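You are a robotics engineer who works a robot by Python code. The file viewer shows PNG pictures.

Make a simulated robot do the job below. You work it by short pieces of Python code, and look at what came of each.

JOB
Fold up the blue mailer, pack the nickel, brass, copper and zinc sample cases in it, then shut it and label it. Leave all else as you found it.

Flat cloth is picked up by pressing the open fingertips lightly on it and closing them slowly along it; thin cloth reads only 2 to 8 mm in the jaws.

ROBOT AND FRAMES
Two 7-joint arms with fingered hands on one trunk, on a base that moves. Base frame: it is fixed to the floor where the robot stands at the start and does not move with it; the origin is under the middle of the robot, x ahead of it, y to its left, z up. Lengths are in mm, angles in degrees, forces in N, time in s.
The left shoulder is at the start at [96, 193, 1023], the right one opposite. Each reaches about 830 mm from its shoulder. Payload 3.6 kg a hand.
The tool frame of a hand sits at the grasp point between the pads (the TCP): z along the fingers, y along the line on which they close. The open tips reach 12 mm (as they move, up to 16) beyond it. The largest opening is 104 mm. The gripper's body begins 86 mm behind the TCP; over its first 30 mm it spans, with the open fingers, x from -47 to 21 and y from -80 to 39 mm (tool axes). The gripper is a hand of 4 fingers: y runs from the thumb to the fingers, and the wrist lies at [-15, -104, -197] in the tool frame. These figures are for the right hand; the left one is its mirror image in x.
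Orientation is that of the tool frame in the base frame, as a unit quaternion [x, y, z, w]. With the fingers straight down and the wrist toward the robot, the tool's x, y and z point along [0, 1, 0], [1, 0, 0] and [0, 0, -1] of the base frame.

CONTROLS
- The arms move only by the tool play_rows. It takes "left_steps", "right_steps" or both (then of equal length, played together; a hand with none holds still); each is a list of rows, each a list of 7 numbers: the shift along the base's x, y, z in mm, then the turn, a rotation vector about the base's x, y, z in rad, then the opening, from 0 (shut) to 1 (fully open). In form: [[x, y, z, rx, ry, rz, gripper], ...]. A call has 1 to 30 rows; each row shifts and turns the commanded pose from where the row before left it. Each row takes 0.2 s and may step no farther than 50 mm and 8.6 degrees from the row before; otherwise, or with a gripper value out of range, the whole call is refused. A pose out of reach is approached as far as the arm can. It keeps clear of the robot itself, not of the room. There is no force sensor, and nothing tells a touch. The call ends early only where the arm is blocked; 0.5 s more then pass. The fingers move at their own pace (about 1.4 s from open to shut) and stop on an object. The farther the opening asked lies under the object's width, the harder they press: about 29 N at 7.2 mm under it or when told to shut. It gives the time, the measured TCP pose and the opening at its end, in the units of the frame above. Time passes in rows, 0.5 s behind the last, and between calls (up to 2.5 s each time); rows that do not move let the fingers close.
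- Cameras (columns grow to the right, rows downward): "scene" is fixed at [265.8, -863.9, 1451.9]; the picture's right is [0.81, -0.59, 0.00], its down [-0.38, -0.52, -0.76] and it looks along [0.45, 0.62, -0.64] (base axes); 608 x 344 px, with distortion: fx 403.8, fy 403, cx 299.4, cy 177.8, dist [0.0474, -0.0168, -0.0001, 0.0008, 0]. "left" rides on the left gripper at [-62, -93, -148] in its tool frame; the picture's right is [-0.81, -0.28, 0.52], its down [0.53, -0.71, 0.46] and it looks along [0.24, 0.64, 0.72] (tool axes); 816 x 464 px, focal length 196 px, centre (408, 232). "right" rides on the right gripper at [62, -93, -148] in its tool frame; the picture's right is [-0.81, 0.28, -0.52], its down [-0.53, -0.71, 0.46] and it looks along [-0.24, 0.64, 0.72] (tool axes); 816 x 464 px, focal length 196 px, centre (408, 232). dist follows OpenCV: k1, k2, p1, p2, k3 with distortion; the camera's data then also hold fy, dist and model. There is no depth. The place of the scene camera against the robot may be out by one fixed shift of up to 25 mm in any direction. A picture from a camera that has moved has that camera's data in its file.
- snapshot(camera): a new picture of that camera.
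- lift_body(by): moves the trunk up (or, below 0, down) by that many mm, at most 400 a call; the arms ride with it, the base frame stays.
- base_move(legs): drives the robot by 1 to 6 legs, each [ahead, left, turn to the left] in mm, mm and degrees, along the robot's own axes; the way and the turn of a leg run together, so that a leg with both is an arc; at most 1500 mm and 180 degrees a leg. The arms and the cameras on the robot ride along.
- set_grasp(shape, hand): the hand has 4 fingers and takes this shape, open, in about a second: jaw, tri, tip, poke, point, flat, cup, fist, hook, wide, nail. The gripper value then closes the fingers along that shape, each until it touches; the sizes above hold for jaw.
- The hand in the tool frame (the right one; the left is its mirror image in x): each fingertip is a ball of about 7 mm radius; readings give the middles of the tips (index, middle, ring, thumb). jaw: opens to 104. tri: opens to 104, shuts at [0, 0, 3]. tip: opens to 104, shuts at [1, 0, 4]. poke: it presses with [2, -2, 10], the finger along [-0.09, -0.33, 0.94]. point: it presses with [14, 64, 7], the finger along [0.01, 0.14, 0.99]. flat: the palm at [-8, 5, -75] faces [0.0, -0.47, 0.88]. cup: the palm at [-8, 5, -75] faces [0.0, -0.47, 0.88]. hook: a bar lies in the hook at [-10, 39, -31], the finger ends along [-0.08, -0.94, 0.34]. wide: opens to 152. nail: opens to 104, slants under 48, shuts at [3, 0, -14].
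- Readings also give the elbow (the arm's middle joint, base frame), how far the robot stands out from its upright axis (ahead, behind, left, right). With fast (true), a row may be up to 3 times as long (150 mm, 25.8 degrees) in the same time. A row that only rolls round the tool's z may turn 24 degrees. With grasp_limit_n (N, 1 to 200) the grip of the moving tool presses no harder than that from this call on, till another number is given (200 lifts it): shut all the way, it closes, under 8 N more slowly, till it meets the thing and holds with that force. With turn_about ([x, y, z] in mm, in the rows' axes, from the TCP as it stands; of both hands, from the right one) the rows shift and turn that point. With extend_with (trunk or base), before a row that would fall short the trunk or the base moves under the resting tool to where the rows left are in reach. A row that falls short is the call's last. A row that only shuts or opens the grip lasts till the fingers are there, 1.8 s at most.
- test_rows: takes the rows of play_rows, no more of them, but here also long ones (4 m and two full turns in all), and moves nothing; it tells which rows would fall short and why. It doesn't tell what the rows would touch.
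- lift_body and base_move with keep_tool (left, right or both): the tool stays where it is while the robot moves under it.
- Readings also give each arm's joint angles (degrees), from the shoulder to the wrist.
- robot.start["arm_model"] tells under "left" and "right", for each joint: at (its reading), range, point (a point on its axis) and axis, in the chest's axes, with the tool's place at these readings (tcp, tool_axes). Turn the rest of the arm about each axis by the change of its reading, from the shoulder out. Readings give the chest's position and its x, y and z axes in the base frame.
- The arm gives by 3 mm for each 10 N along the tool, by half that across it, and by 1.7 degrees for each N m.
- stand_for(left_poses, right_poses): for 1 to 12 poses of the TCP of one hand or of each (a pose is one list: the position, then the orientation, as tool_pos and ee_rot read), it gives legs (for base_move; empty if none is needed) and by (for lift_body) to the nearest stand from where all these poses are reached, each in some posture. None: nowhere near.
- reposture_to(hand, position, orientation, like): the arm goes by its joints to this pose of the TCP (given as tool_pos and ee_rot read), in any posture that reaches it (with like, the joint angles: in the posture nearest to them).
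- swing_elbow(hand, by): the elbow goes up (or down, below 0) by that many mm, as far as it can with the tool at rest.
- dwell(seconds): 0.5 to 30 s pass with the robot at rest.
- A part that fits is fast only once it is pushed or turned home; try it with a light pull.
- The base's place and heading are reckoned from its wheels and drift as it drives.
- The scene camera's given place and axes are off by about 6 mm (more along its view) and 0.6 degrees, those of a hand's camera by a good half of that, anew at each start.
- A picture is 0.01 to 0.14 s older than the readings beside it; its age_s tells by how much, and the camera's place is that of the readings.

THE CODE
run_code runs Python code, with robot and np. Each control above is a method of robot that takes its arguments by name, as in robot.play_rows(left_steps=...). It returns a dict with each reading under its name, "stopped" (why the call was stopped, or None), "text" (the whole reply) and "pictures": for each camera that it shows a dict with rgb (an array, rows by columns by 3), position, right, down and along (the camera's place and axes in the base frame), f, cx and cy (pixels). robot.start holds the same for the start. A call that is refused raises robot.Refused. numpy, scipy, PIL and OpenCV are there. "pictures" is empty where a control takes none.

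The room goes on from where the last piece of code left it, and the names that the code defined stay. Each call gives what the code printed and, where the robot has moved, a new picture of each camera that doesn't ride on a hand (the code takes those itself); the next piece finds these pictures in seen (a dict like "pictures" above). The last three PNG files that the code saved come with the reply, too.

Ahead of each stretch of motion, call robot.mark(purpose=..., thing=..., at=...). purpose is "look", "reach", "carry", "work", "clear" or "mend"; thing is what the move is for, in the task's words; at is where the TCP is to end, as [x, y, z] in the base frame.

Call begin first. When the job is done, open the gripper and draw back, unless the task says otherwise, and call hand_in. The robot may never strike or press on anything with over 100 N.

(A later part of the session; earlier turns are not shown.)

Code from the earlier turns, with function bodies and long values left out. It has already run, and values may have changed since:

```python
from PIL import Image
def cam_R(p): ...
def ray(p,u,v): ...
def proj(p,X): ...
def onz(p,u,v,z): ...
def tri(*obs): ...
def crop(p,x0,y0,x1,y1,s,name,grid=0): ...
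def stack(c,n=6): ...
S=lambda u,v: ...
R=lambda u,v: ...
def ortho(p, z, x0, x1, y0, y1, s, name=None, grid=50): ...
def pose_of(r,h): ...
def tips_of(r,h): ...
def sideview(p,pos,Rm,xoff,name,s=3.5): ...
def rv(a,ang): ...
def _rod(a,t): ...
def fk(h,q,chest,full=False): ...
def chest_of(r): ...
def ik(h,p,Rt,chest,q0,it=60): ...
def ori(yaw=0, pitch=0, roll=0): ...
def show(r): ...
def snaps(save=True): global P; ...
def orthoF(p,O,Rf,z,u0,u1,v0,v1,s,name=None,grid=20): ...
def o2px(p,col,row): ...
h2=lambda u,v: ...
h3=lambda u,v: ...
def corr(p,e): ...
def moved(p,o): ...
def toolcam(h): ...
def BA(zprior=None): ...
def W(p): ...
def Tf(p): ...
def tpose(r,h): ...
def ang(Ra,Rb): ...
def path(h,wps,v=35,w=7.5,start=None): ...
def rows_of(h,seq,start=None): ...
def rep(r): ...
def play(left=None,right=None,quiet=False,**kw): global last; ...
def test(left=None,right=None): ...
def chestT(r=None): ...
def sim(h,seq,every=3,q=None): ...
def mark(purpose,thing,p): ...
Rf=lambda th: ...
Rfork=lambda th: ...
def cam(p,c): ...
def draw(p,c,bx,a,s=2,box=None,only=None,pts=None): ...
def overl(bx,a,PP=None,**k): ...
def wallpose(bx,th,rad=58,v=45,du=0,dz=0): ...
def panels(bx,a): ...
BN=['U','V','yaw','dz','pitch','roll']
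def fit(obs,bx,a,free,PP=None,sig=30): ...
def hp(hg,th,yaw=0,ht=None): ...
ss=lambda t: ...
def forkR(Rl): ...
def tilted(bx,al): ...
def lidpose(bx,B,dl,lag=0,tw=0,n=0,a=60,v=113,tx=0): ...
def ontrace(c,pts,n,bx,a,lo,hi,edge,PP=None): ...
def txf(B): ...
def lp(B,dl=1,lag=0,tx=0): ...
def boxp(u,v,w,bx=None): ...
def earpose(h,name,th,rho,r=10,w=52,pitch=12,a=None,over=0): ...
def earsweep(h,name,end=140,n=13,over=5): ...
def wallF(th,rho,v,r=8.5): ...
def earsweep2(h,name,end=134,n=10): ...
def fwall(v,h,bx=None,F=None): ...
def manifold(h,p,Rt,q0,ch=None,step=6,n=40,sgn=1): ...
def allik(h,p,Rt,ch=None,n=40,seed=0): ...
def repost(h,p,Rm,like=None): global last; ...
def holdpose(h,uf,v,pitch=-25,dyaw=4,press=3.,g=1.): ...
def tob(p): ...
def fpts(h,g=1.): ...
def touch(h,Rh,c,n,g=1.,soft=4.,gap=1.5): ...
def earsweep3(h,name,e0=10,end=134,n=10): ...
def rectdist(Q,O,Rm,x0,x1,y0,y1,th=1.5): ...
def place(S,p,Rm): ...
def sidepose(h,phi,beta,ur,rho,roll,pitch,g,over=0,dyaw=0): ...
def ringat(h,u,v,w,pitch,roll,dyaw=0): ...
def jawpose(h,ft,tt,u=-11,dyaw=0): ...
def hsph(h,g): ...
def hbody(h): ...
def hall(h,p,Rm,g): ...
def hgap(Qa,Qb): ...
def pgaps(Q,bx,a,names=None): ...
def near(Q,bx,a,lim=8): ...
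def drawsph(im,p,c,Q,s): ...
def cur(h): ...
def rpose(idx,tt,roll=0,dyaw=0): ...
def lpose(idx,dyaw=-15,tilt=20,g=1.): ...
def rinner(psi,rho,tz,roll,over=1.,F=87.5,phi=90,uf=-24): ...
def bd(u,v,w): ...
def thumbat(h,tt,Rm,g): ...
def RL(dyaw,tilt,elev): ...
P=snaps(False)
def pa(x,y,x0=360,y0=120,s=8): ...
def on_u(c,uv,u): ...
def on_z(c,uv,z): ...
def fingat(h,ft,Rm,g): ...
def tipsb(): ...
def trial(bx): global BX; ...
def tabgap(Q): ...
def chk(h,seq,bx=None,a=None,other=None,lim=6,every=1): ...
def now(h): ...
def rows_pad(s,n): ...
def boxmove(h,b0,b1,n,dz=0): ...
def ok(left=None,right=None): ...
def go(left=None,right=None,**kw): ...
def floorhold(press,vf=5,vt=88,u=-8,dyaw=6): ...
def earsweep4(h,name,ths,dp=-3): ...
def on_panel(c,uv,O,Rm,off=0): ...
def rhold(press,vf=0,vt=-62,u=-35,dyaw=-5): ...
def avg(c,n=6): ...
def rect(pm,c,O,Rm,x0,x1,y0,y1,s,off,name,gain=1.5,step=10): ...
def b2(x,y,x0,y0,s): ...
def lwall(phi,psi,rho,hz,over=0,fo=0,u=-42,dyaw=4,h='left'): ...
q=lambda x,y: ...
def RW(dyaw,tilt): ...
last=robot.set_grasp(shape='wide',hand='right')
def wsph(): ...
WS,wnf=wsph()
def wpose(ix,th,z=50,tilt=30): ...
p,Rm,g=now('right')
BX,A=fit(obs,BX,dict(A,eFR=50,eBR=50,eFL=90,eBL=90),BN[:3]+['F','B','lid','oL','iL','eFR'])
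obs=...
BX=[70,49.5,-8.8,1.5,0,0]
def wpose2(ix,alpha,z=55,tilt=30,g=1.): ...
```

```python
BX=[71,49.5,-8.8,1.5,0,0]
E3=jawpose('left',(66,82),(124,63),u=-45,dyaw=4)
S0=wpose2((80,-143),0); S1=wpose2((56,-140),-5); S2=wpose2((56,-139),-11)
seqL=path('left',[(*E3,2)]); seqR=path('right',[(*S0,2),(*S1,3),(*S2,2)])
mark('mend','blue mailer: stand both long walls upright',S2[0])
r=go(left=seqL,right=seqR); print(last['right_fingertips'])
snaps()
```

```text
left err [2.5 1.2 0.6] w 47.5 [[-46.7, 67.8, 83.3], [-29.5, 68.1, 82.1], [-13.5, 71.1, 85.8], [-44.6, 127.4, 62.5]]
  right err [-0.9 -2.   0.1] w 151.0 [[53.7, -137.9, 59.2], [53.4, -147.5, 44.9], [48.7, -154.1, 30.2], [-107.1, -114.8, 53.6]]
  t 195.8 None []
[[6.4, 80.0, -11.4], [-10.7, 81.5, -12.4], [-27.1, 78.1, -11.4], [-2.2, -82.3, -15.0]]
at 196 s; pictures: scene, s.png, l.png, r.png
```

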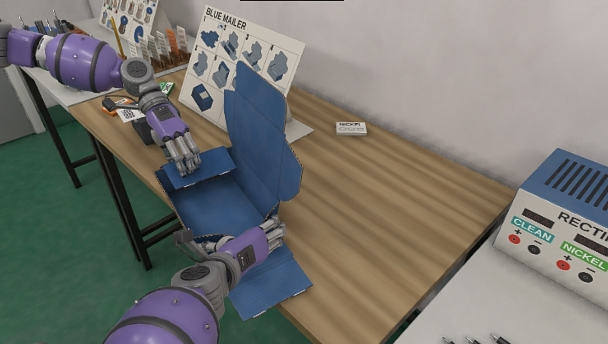

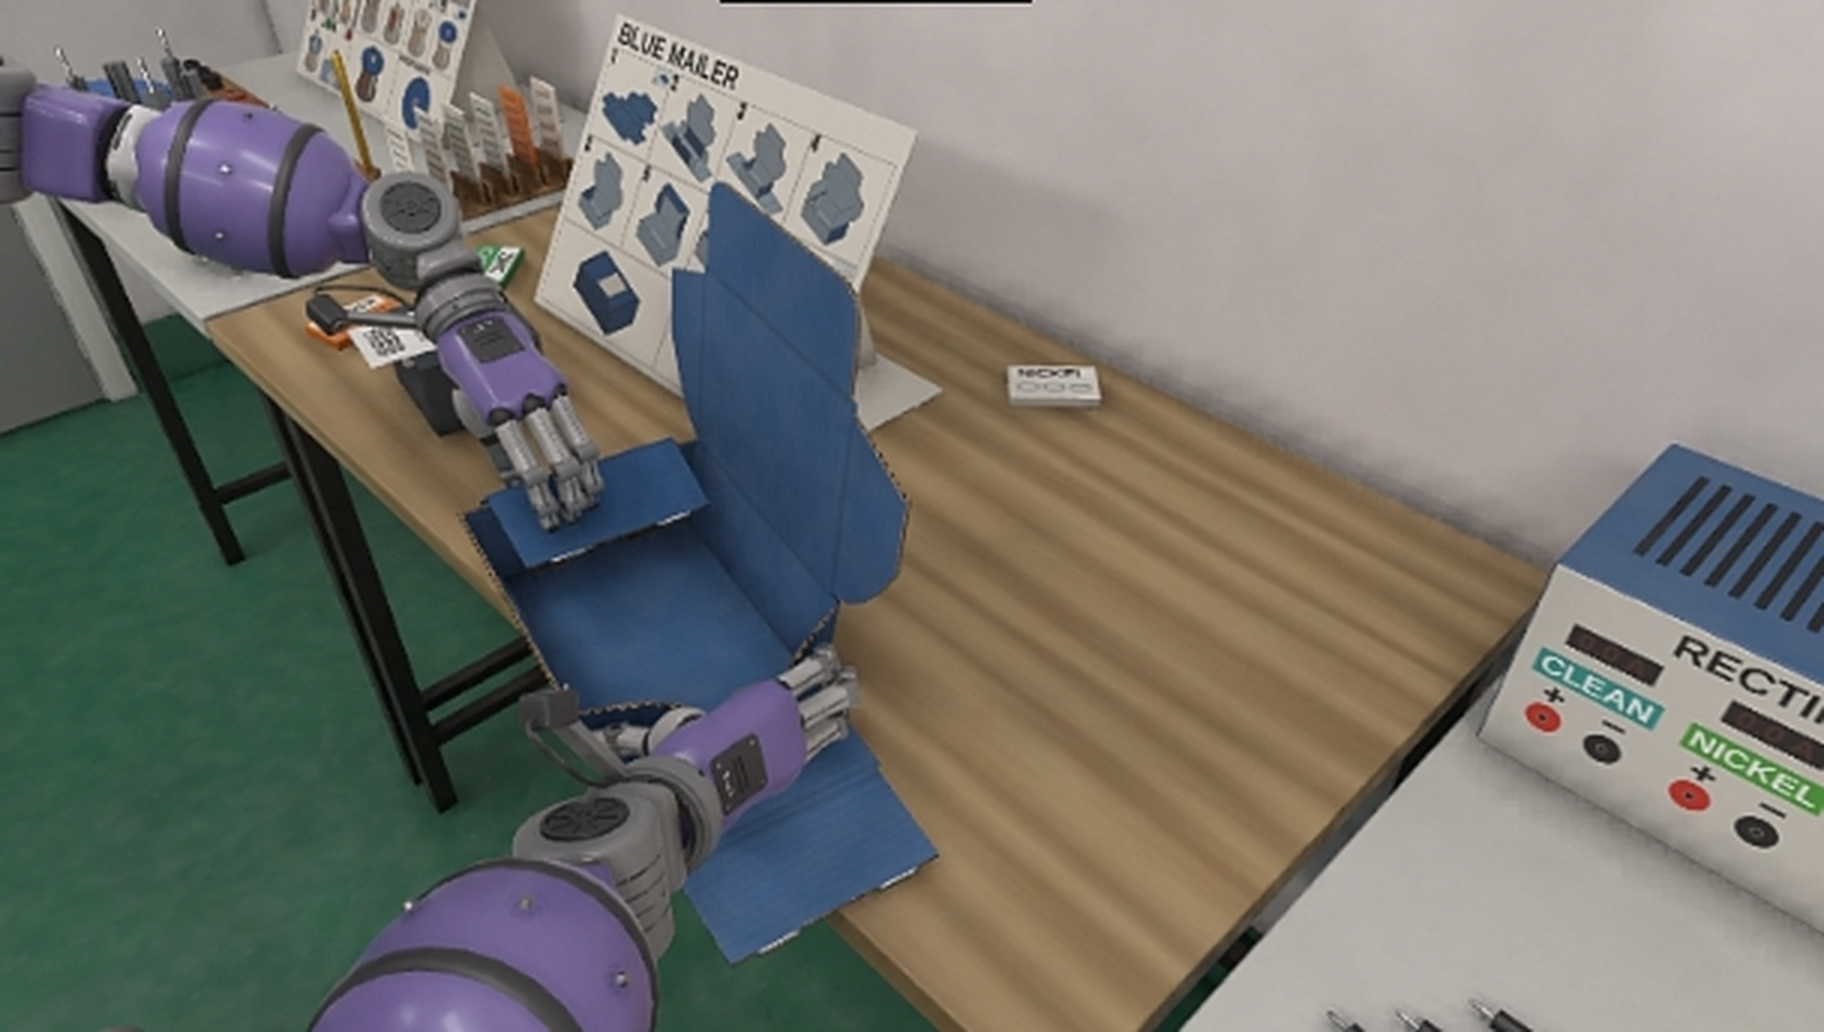

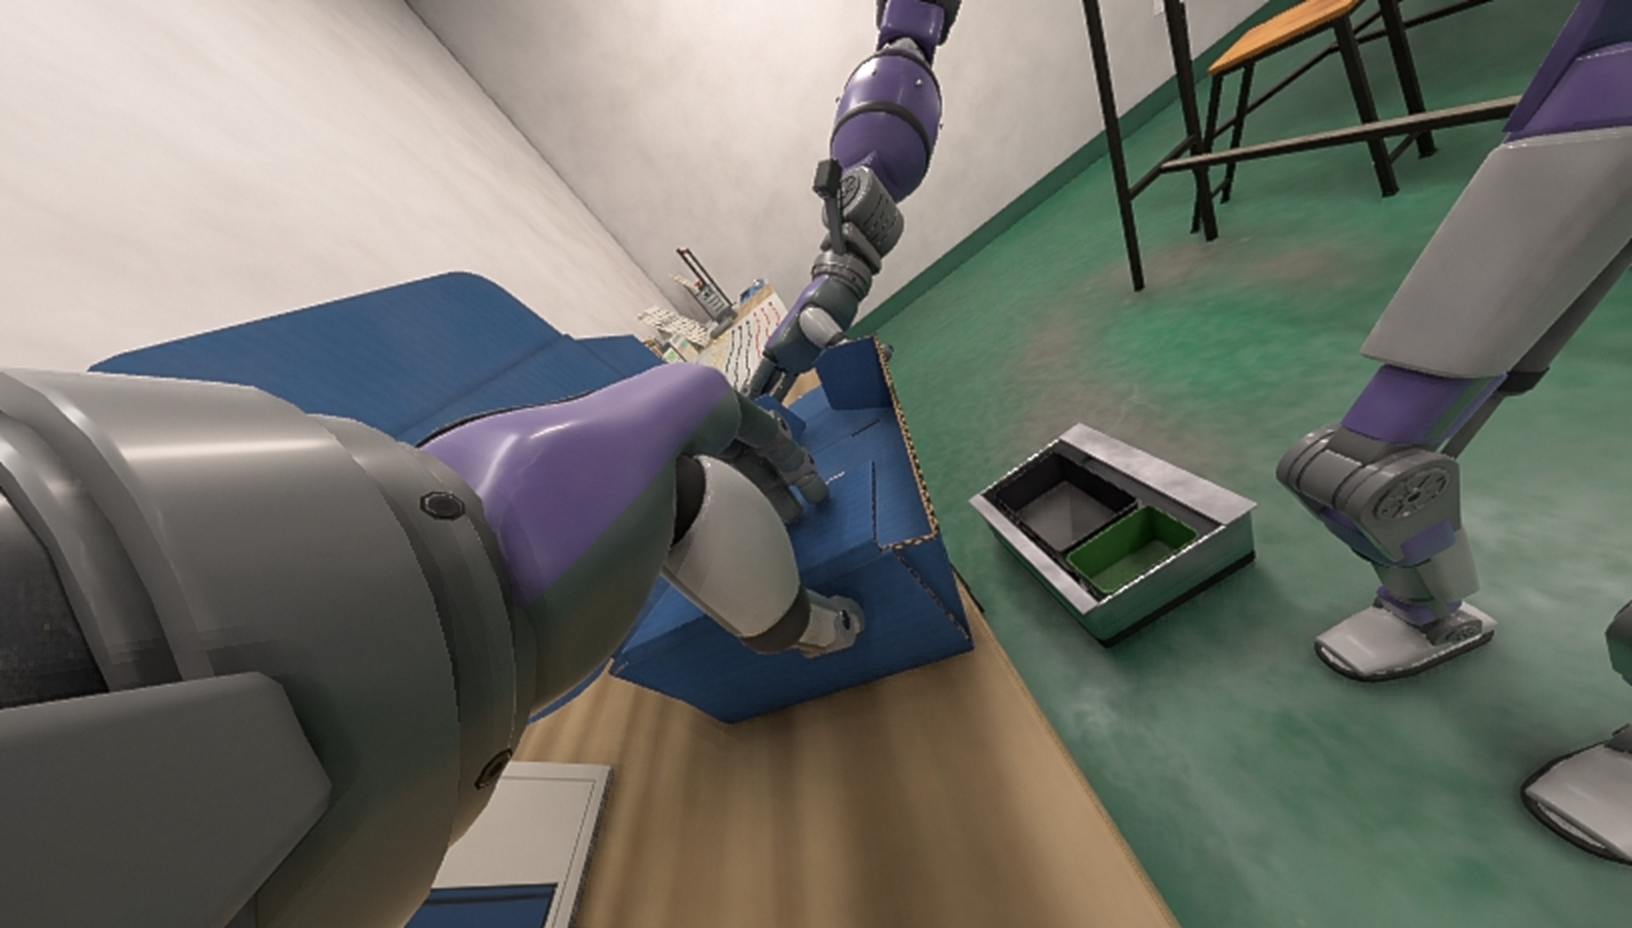

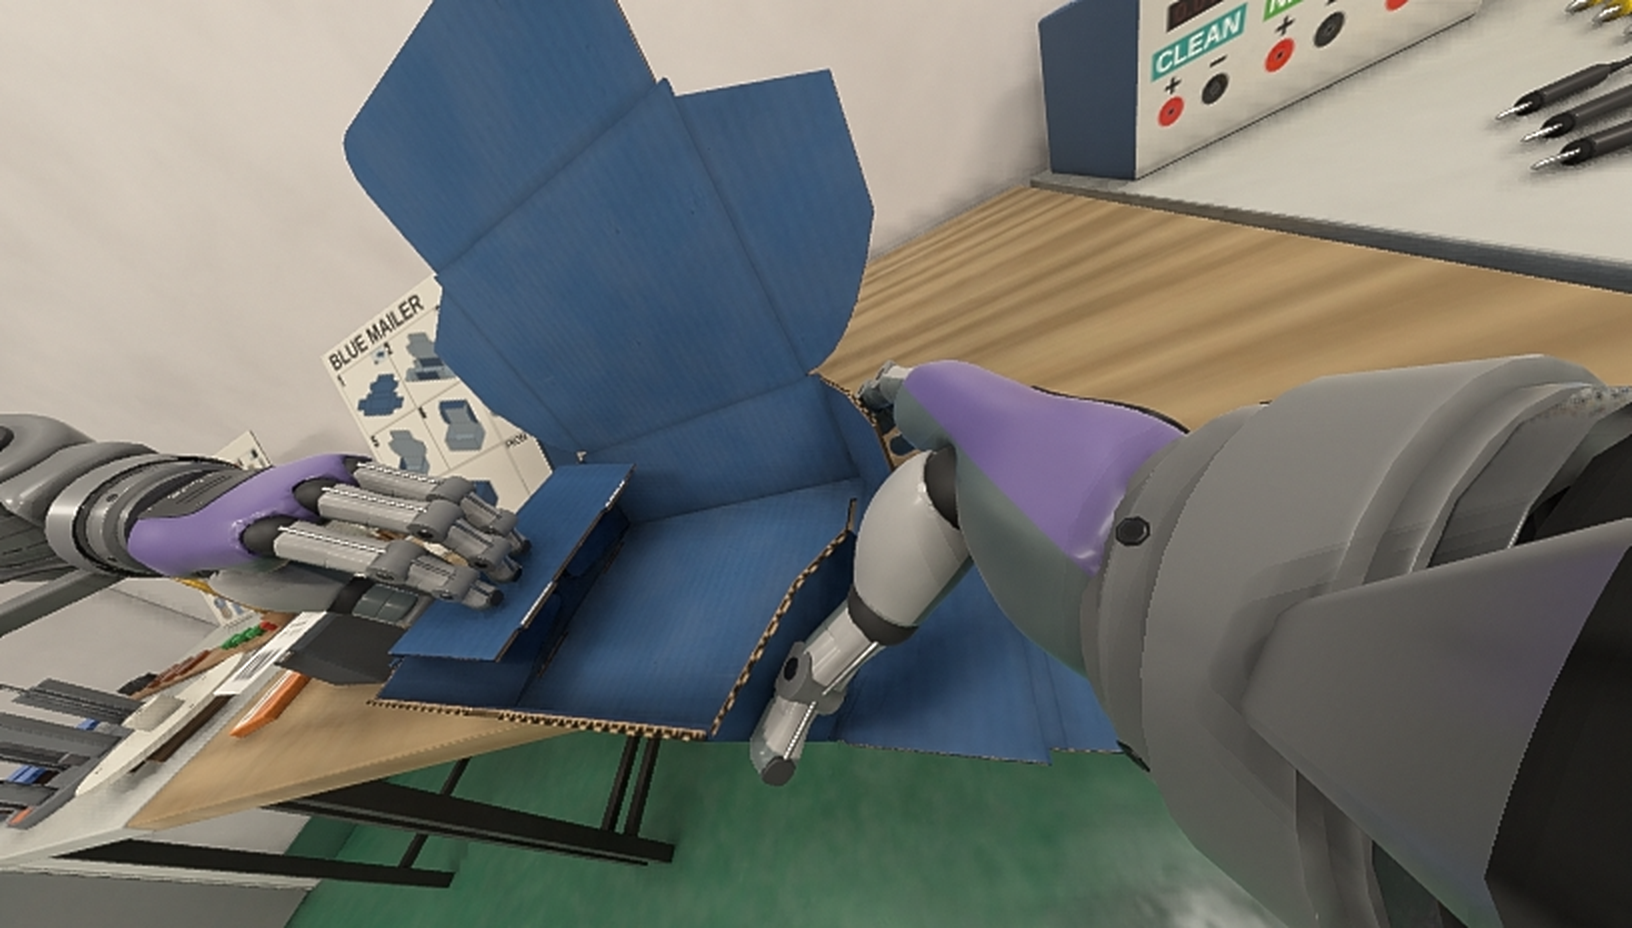

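```python
obs=[('right','F',3,(706,737)),('right','B',3,(812,374)),('right','oR',1,(1050,764)),('right','base',3,(857,479)),('right','base',2,(630,523)),
('right','F',2,(370,703)),('right','iL',1,(498,660)),('right','iL',2,(634,465)),('right','iL',0,(391,652)),('right','wR',5,(830,70)),('right','lid',3,(666,79)),('right','eFR',3,(846,532)),
('scene','iL',1,(526,567)),('scene','iL',2,(707,503)),('scene','F',2,(464,515)),('scene','iR',2,(938,854)),('scene','iR',1,(732,963)),('scene','wR',5,(907,497)),('left','base',2,(728,722)),('left','base',1,(972,648)),('left','F',2,(938,535)),('left','B',2,(612,672)),('left','F',3,(876,337))]
BX,A=fit(obs,BX,A,BN[:3]+['F','B','oL','iL','eFR'])
tipsb(); overl(BX,A); crop(P['left'],280,160,520,400,5,'s.png')
```

```text
fit [64.7, 50.6, -12.3, 1.5, 0.0, 0.0] {'F': 77.0, 'B': 79.3, 'lid': 1.5, 'oL': 90.4, 'wL': 0, 'eBL': 90, 'eFL': 90, 'sL': 44, 'iL': 58.3, 'eFR': 63.0, 'eBR': 50} res [1.6, 2.6, 0.9, 4.2, 1.5, 2.2, 1.9, 0.5, 1.9, 0.2, 0.8, 0.6, 1.5, 1.6, 1.2, 1.5, 2.1, 3.1, 3.2, 2.3, 5.4, 4.3, 4.2]
  left err [2.4 1.4 0.6] w 47.5 [[-44.3, 65.2, 83.3], [-27.1, 66.5, 82.1], [-11.3, 70.5, 85.8], [-45.8, 124.8, 62.5]]
  right err [-0.8 -2.   0.1] w 151.0 [[68.4, -134.0, 59.2], [68.6, -143.6, 44.9], [64.3, -150.5, 30.2], [-93.6, -120.7, 53.6]]
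  t 195.8 None []
at 196 s; pictures: l.png, r.png, s.png
```

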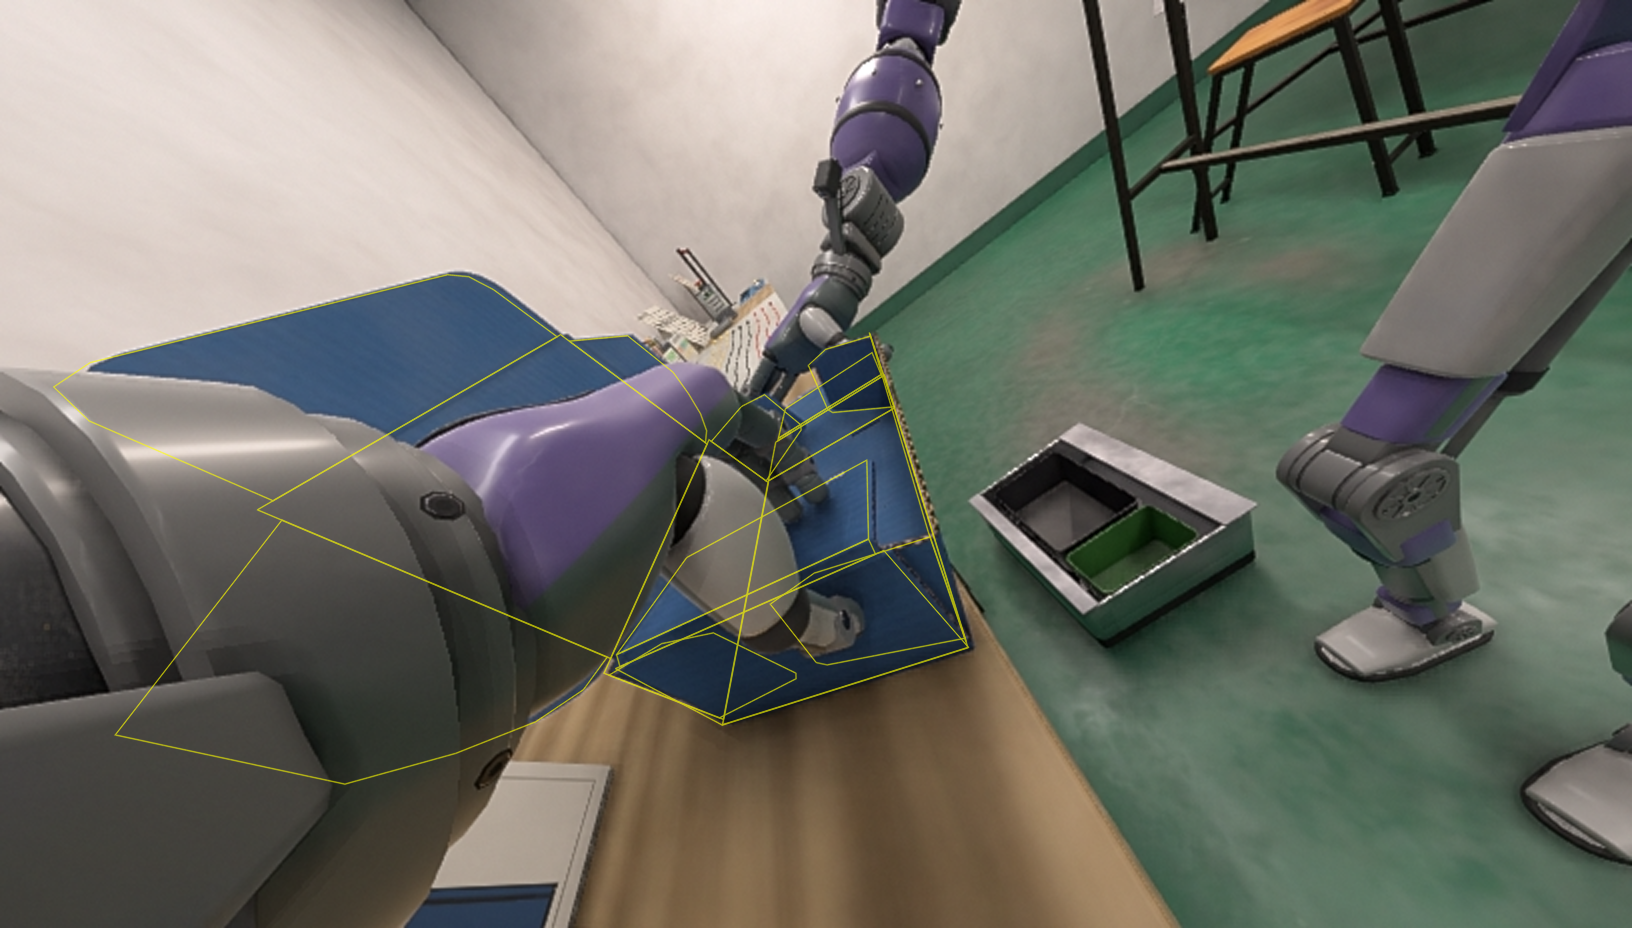

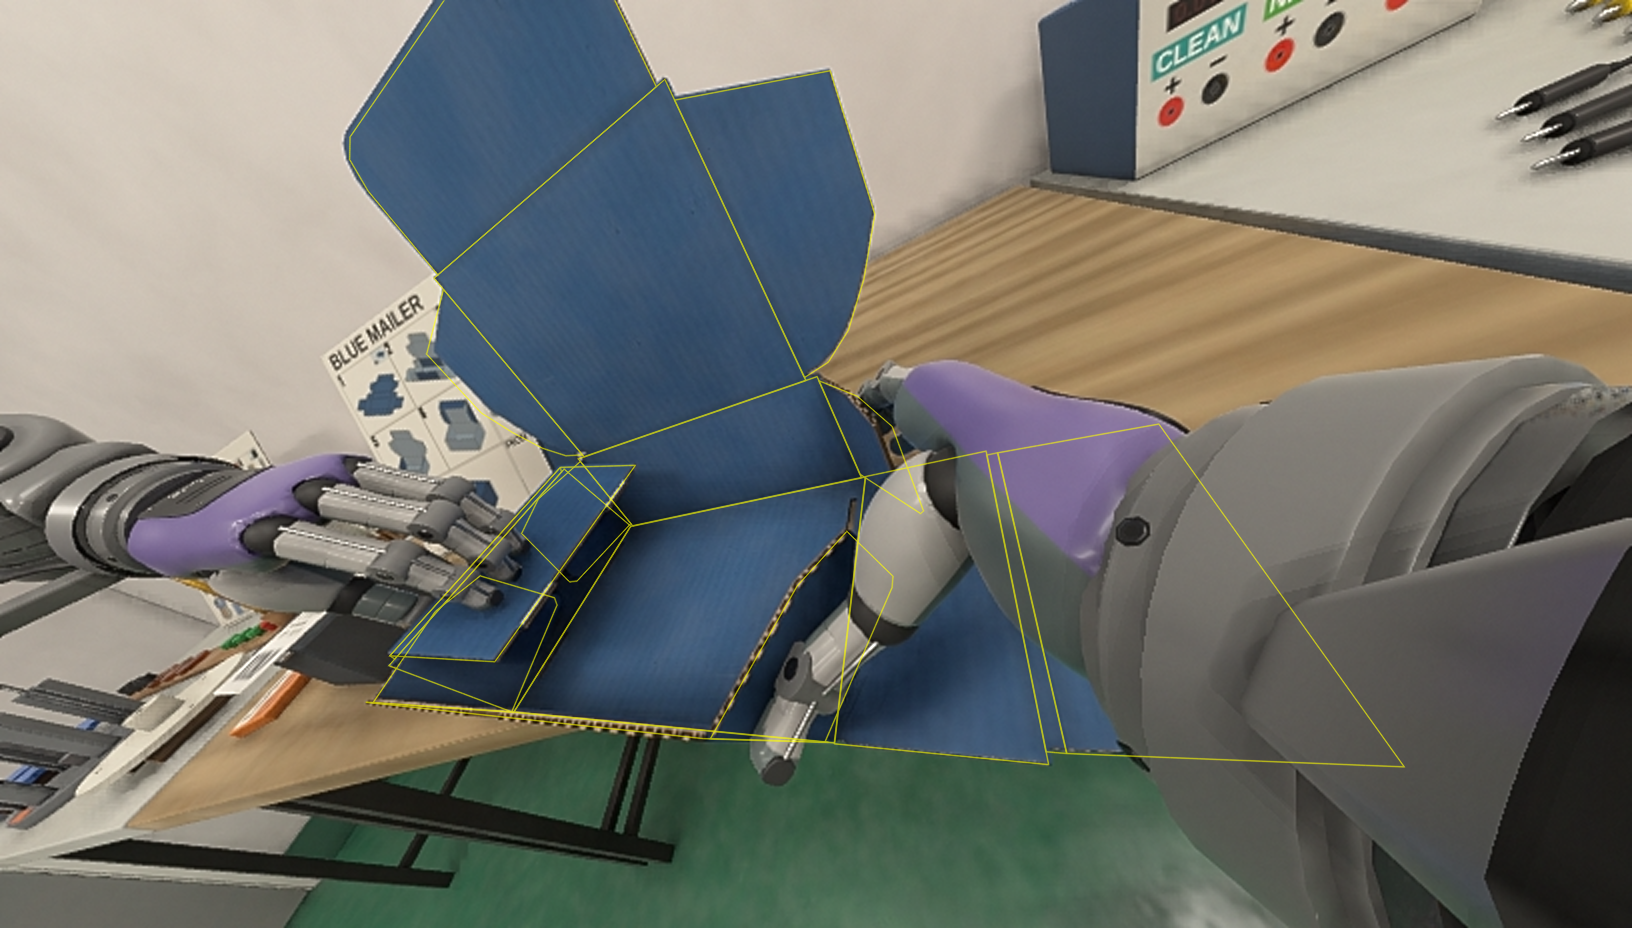

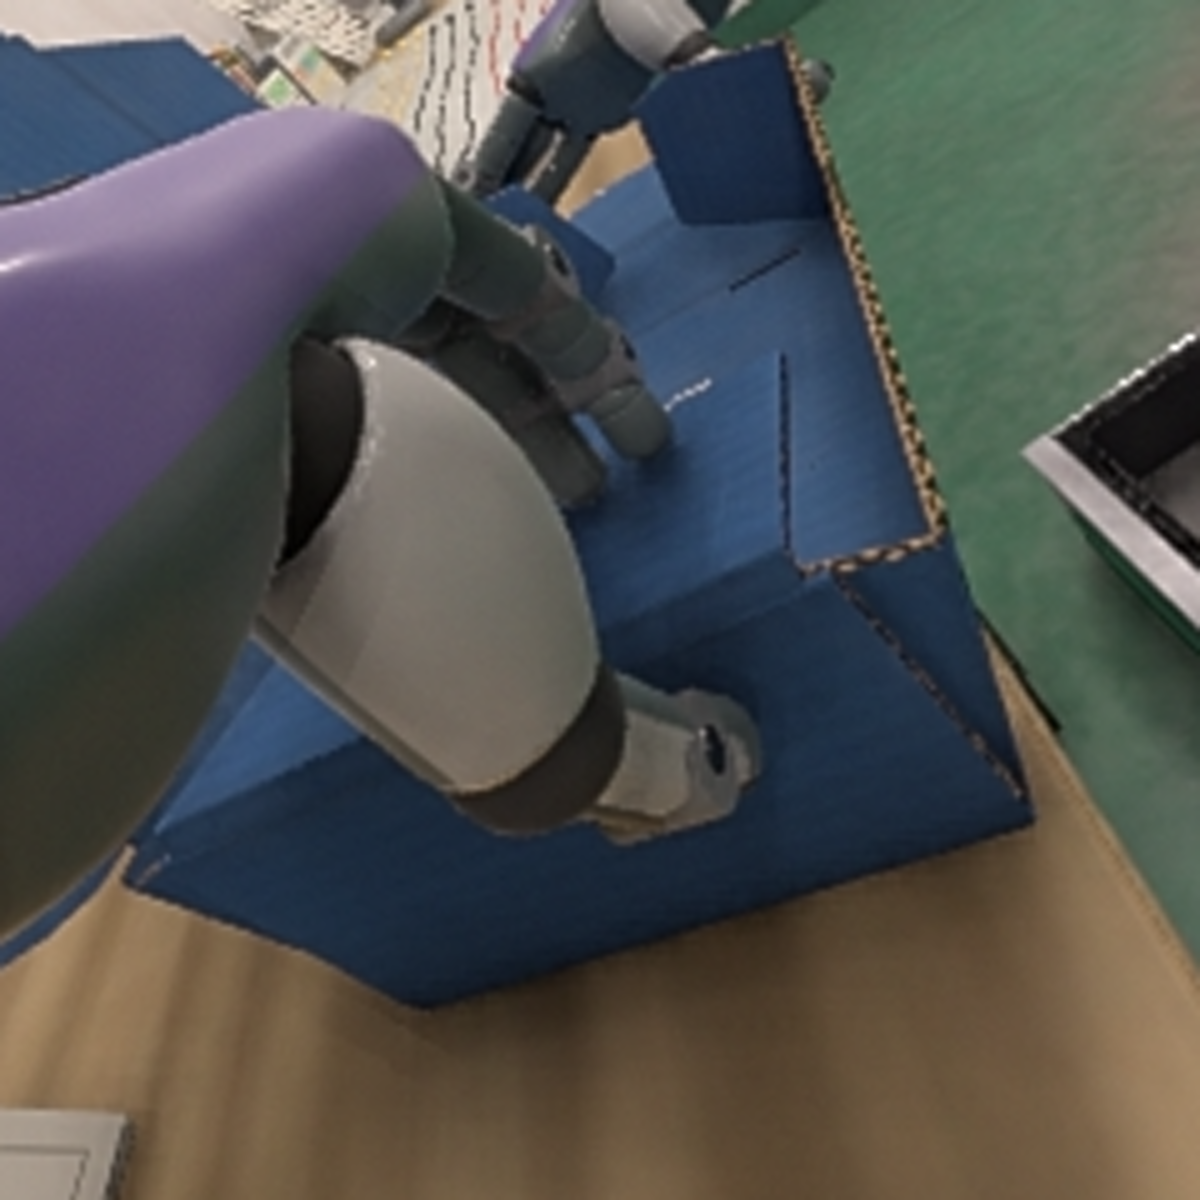

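```python
E4=jawpose('left',(69,73),(123.5,60),u=-46,dyaw=6)
mark('mend','blue mailer left inner wall: fold it down over the ears',E4[0])
r=go(left=path('left',[(*E4,3)]))
snaps(False); crop(P['left'],280,160,520,400,5,'s.png'); crop(P['right'],170,170,470,410,4,'r.png')
```

```text
left err [3.5 0.3 5.6] w 44.3 [[-45.8, 70.4, 77.8], [-28.0, 68.9, 79.7], [-13.8, 76.2, 81.6], [-44.3, 126.1, 63.9]]
  right err [-0.5 -2.2 -1. ] w 151.3 [[68.2, -134.2, 59.1], [69.2, -143.2, 43.9], [64.9, -150.2, 29.2], [-90.9, -119.7, 52.9]]
  t 196.8 None []
at 197 s; pictures: scene, s.png, r.png
```

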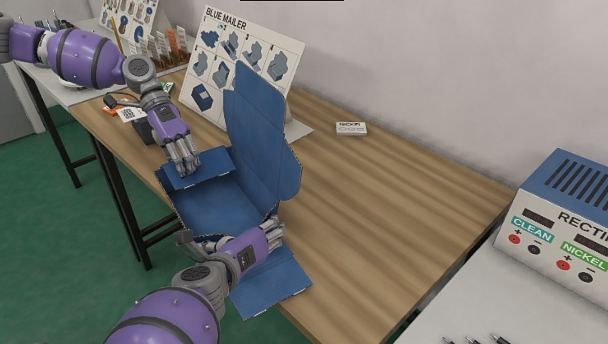

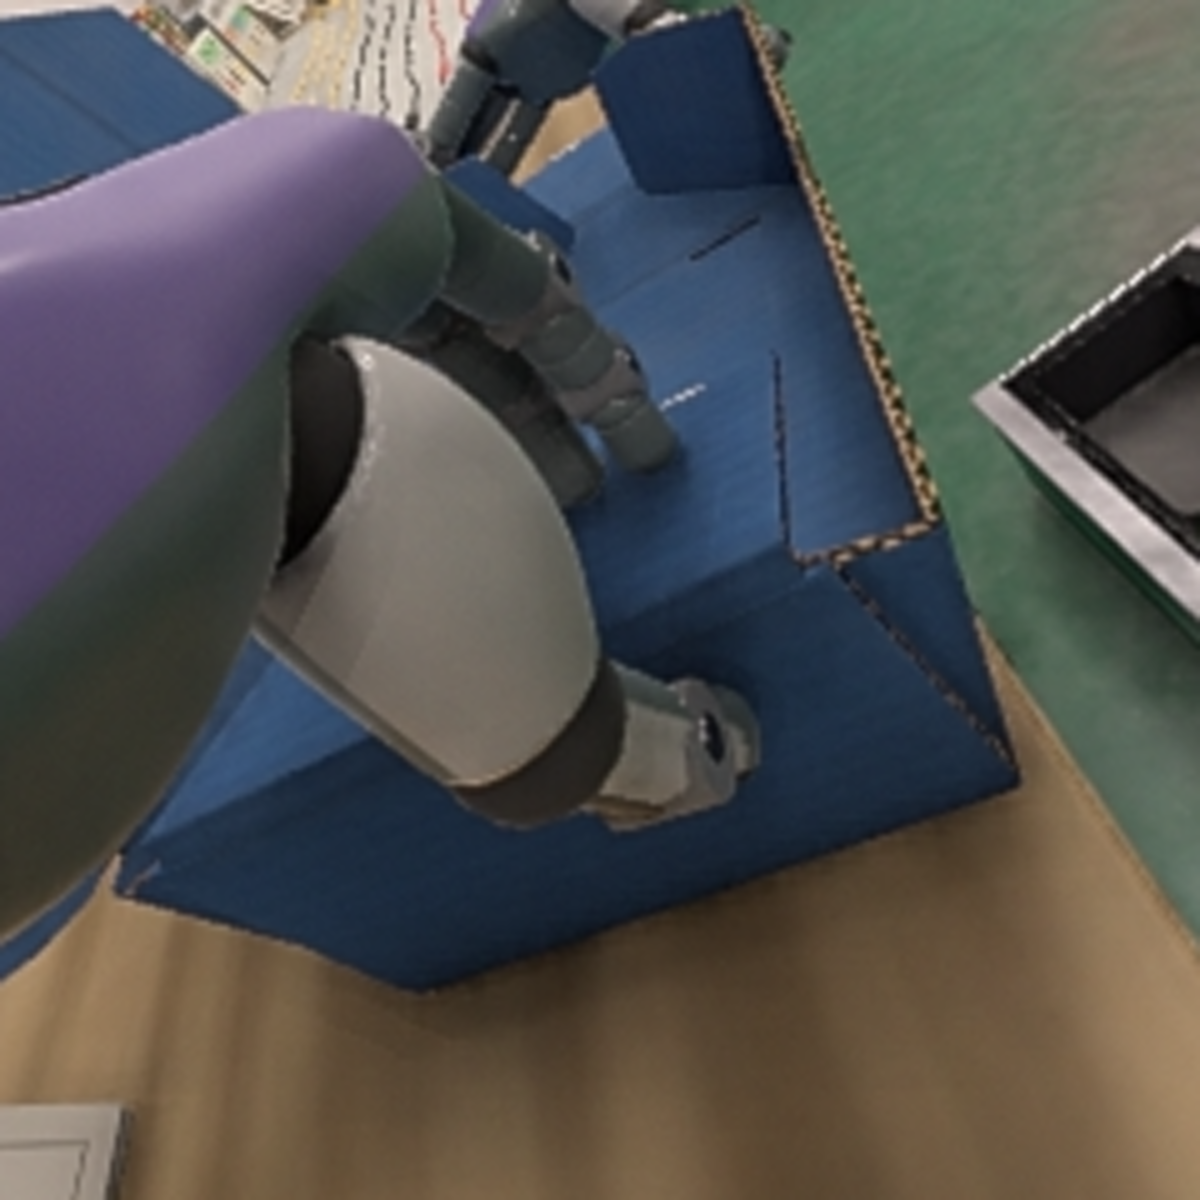

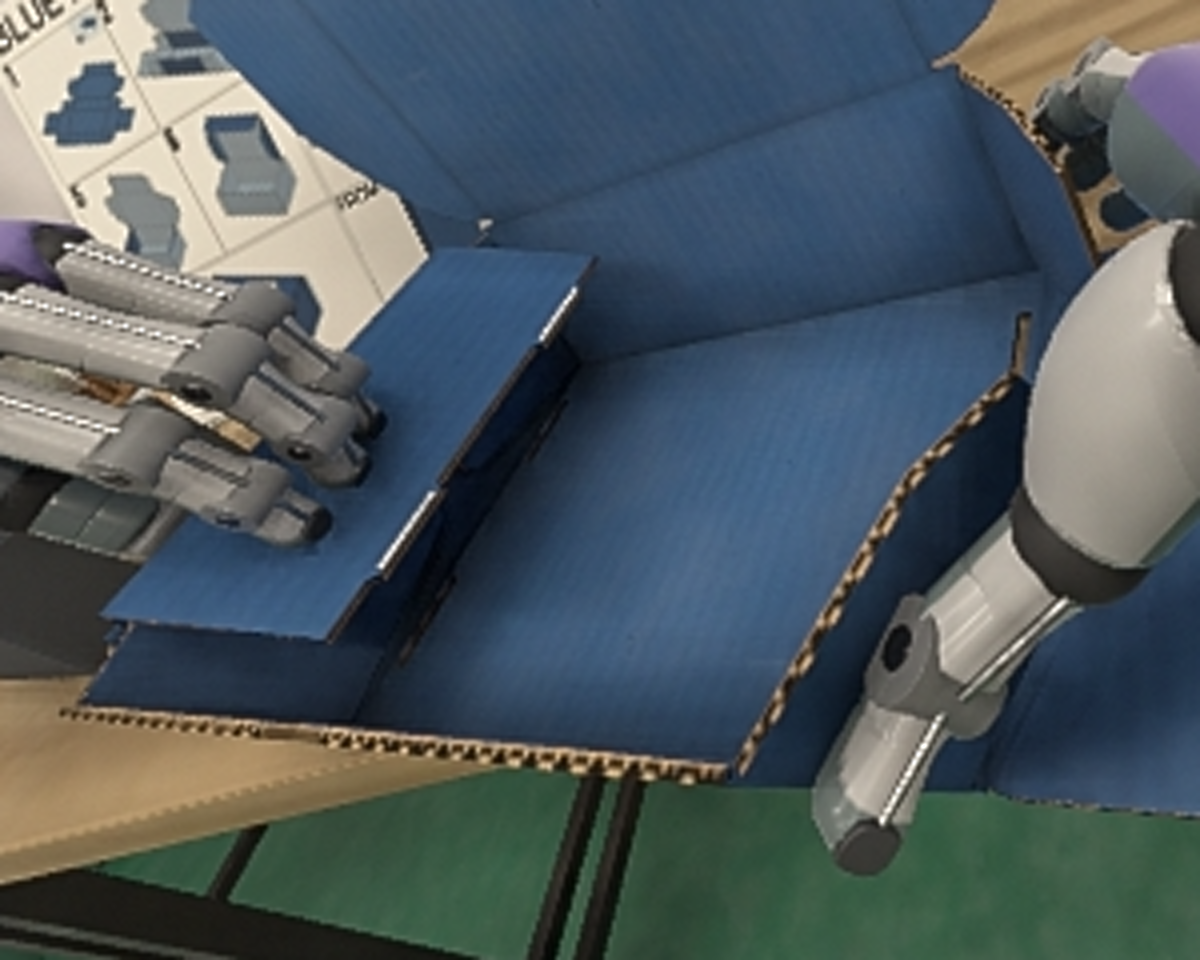

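```python
S3=wpose2((59,-132),-7); S4=wpose2((58,-132),-12.5); S5=wpose2((60,-132),-15)
for s in (S3,S4,S5):
    Q=place(WS,s[0],s[1]); print(tob(Q[wnf+13,:3]).round(),[f for f in np.arange(74,99,1.) if pgaps(Q,BX,dict(A,F=f),['F'])['F']>=0][:1])
r=go(right=path('right',[(*S3,2),(*S4,2),(*S5,2)])); print(last['right_fingertips'])
snaps(False); crop(P['left'],280,160,520,400,5,'s.png'); Image.fromarray(P['right']['rgb']).resize((1632,928),Image.LANCZOS).save('r.png')
```

```text
[-105. -115.   55.] [np.float64(74.0)]
[-104. -100.   55.] [np.float64(85.0)]
[-100.  -93.   55.] [np.float64(92.0)]
  left err [4.2 4.2 2.5] w 47.8 [[-45.3, 74.4, 74.9], [-28.2, 73.4, 75.4], [-12.9, 81.3, 77.5], [-42.4, 136.0, 59.6]]
  right err [-2.5 -5.6 -0.8] w 151.0 [[54.6, -132.7, 57.9], [56.0, -142.4, 44.0], [51.0, -148.8, 29.4], [-102.0, -102.7, 51.4]]
  t 198.5 None []
[[5.9, 77.8, -11.6], [-10.7, 81.5, -12.4], [-27.1, 78.1, -11.4], [-3.7, -81.4, -14.9]]
at 199 s; pictures: scene, s.png, r.png
```

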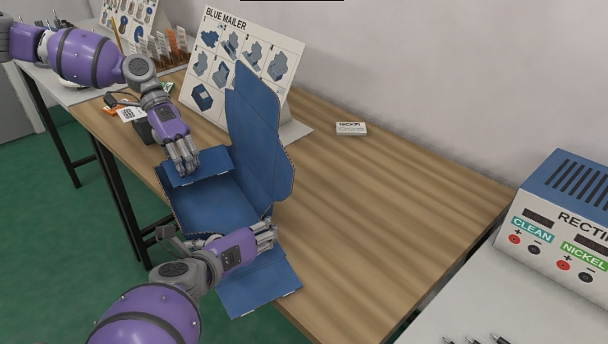

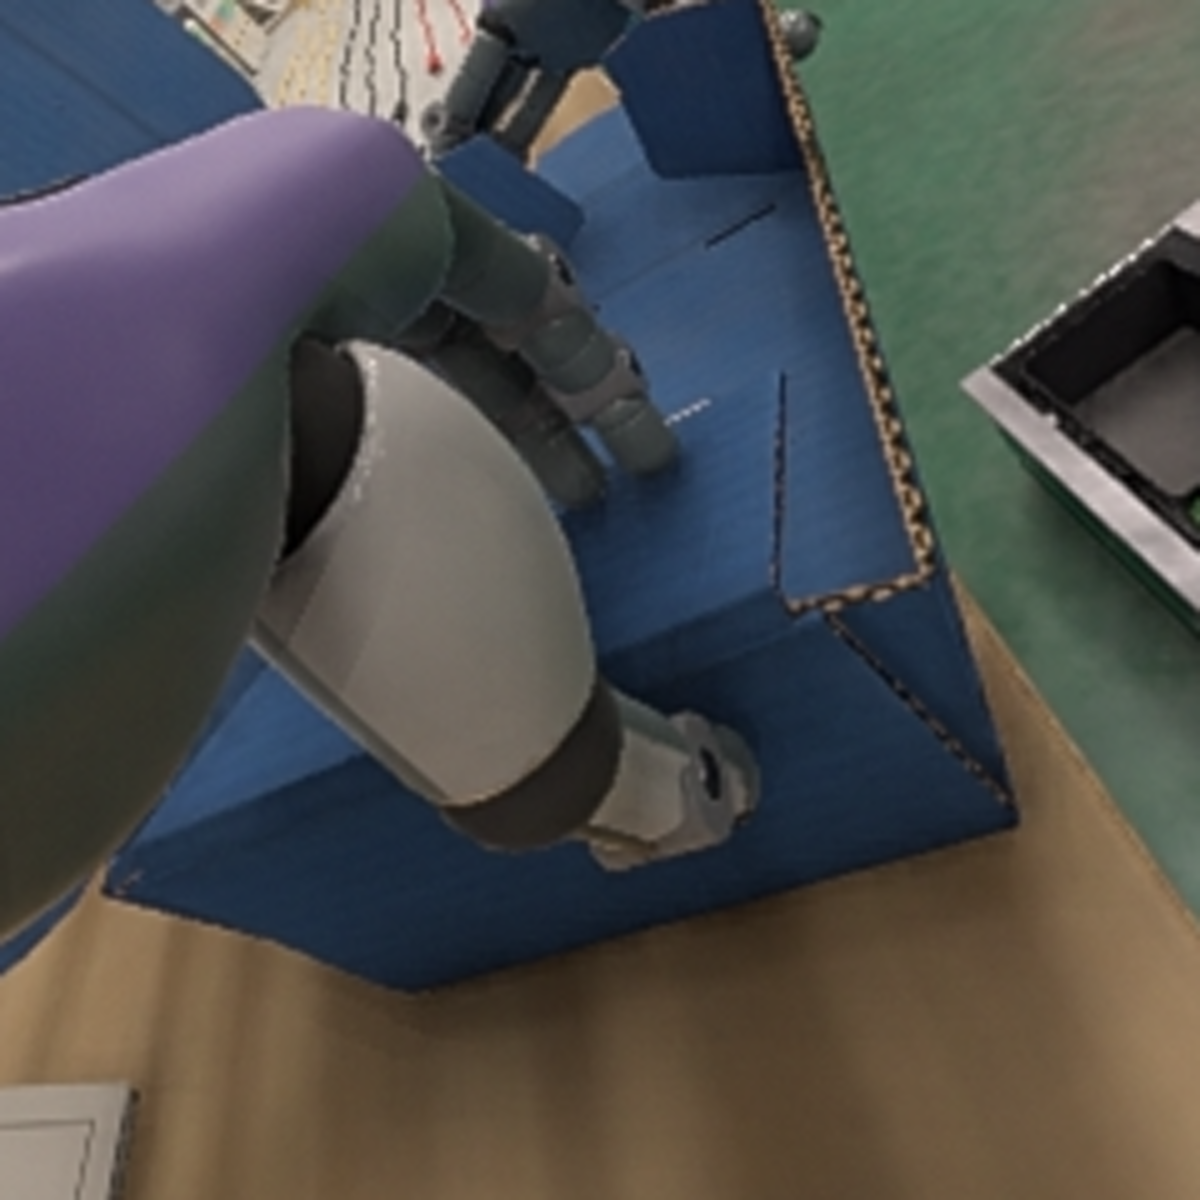

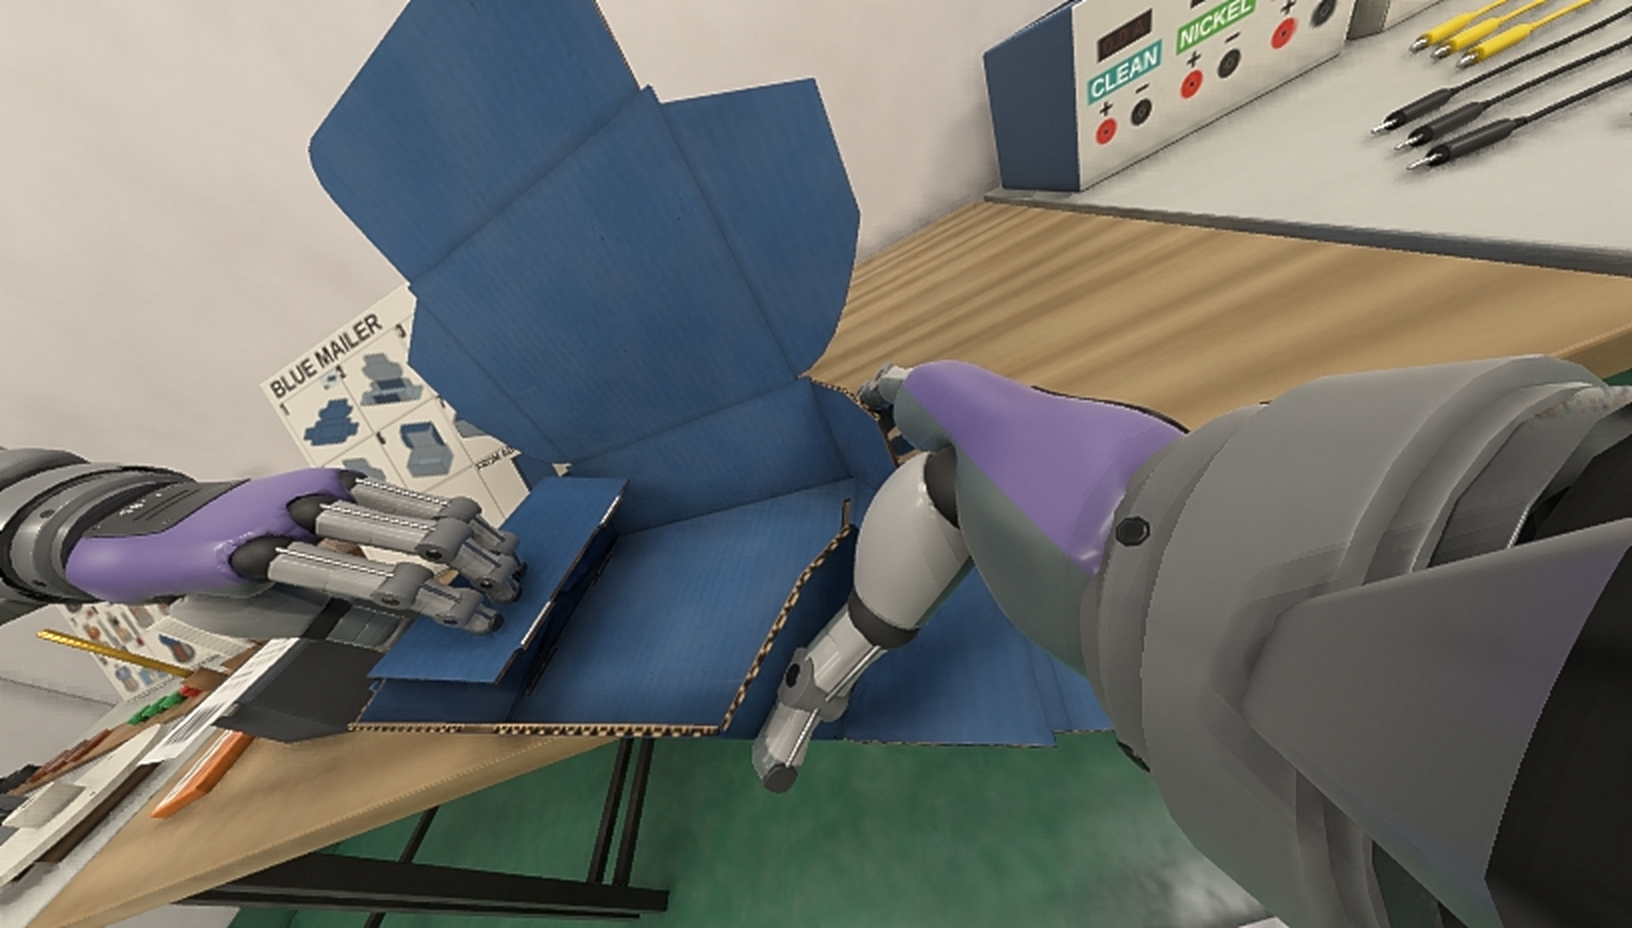

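```python
obs=[('right','F',3,(719,731)),('right','B',3,(803,377)),('right','oR',1,(1055,746)),('right','base',3,(853,478)),('right','base',2,(619,537)),('right','base',1,(508,720)),
('right','F',2,(353,729)),('right','iL',1,(497,681)),('right','iL',2,(628,480)),('right','iL',0,(370,677)),('right','wR',5,(813,78)),('right','lid',3,(650,87)),('right','eFR',3,(845,532)),
('left','base',2,b2(410,990,280,160,5)),('left','base',1,b2(1017,822,280,160,5)),('left','F',2,b2(930,572,280,160,5)),('left','oL',1,b2(828,615,280,160,5)),('left','iL',1,b2(783,372,280,160,5))]
BX,A=fit(obs,BX,A,BN[:3]+['F','B','oL','iL','eFR'])
tipsb(); overl(BX,A)
```

```text
fit [63.0, 61.1, -15.2, 1.5, 0.0, 0.0] {'F': 77.7, 'B': 80.6, 'lid': 1.5, 'oL': 89.7, 'wL': 0, 'eBL': 90, 'eFL': 90, 'sL': 44, 'iL': 64.0, 'eFR': 64.8, 'eBR': 50} res [1.0, 3.2, 0.6, 2.8, 0.9, 7.1, 1.8, 1.6, 1.0, 1.8, 1.8, 1.3, 4.0, 2.0, 0.6, 0.6, 2.7, 1.2]
  left err [4.  4.4 2.5] w 47.8 [[-44.8, 62.2, 74.9], [-27.6, 62.1, 75.4], [-12.7, 70.8, 77.5], [-45.0, 123.9, 59.6]]
  right err [-2.2 -5.7 -0.8] w 151.0 [[65.8, -139.4, 57.9], [67.7, -149.0, 44.0], [63.0, -155.7, 29.4], [-92.1, -117.6, 51.4]]
  t 198.5 None []
at 199 s; pictures: s.png, l.png, r.png
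```

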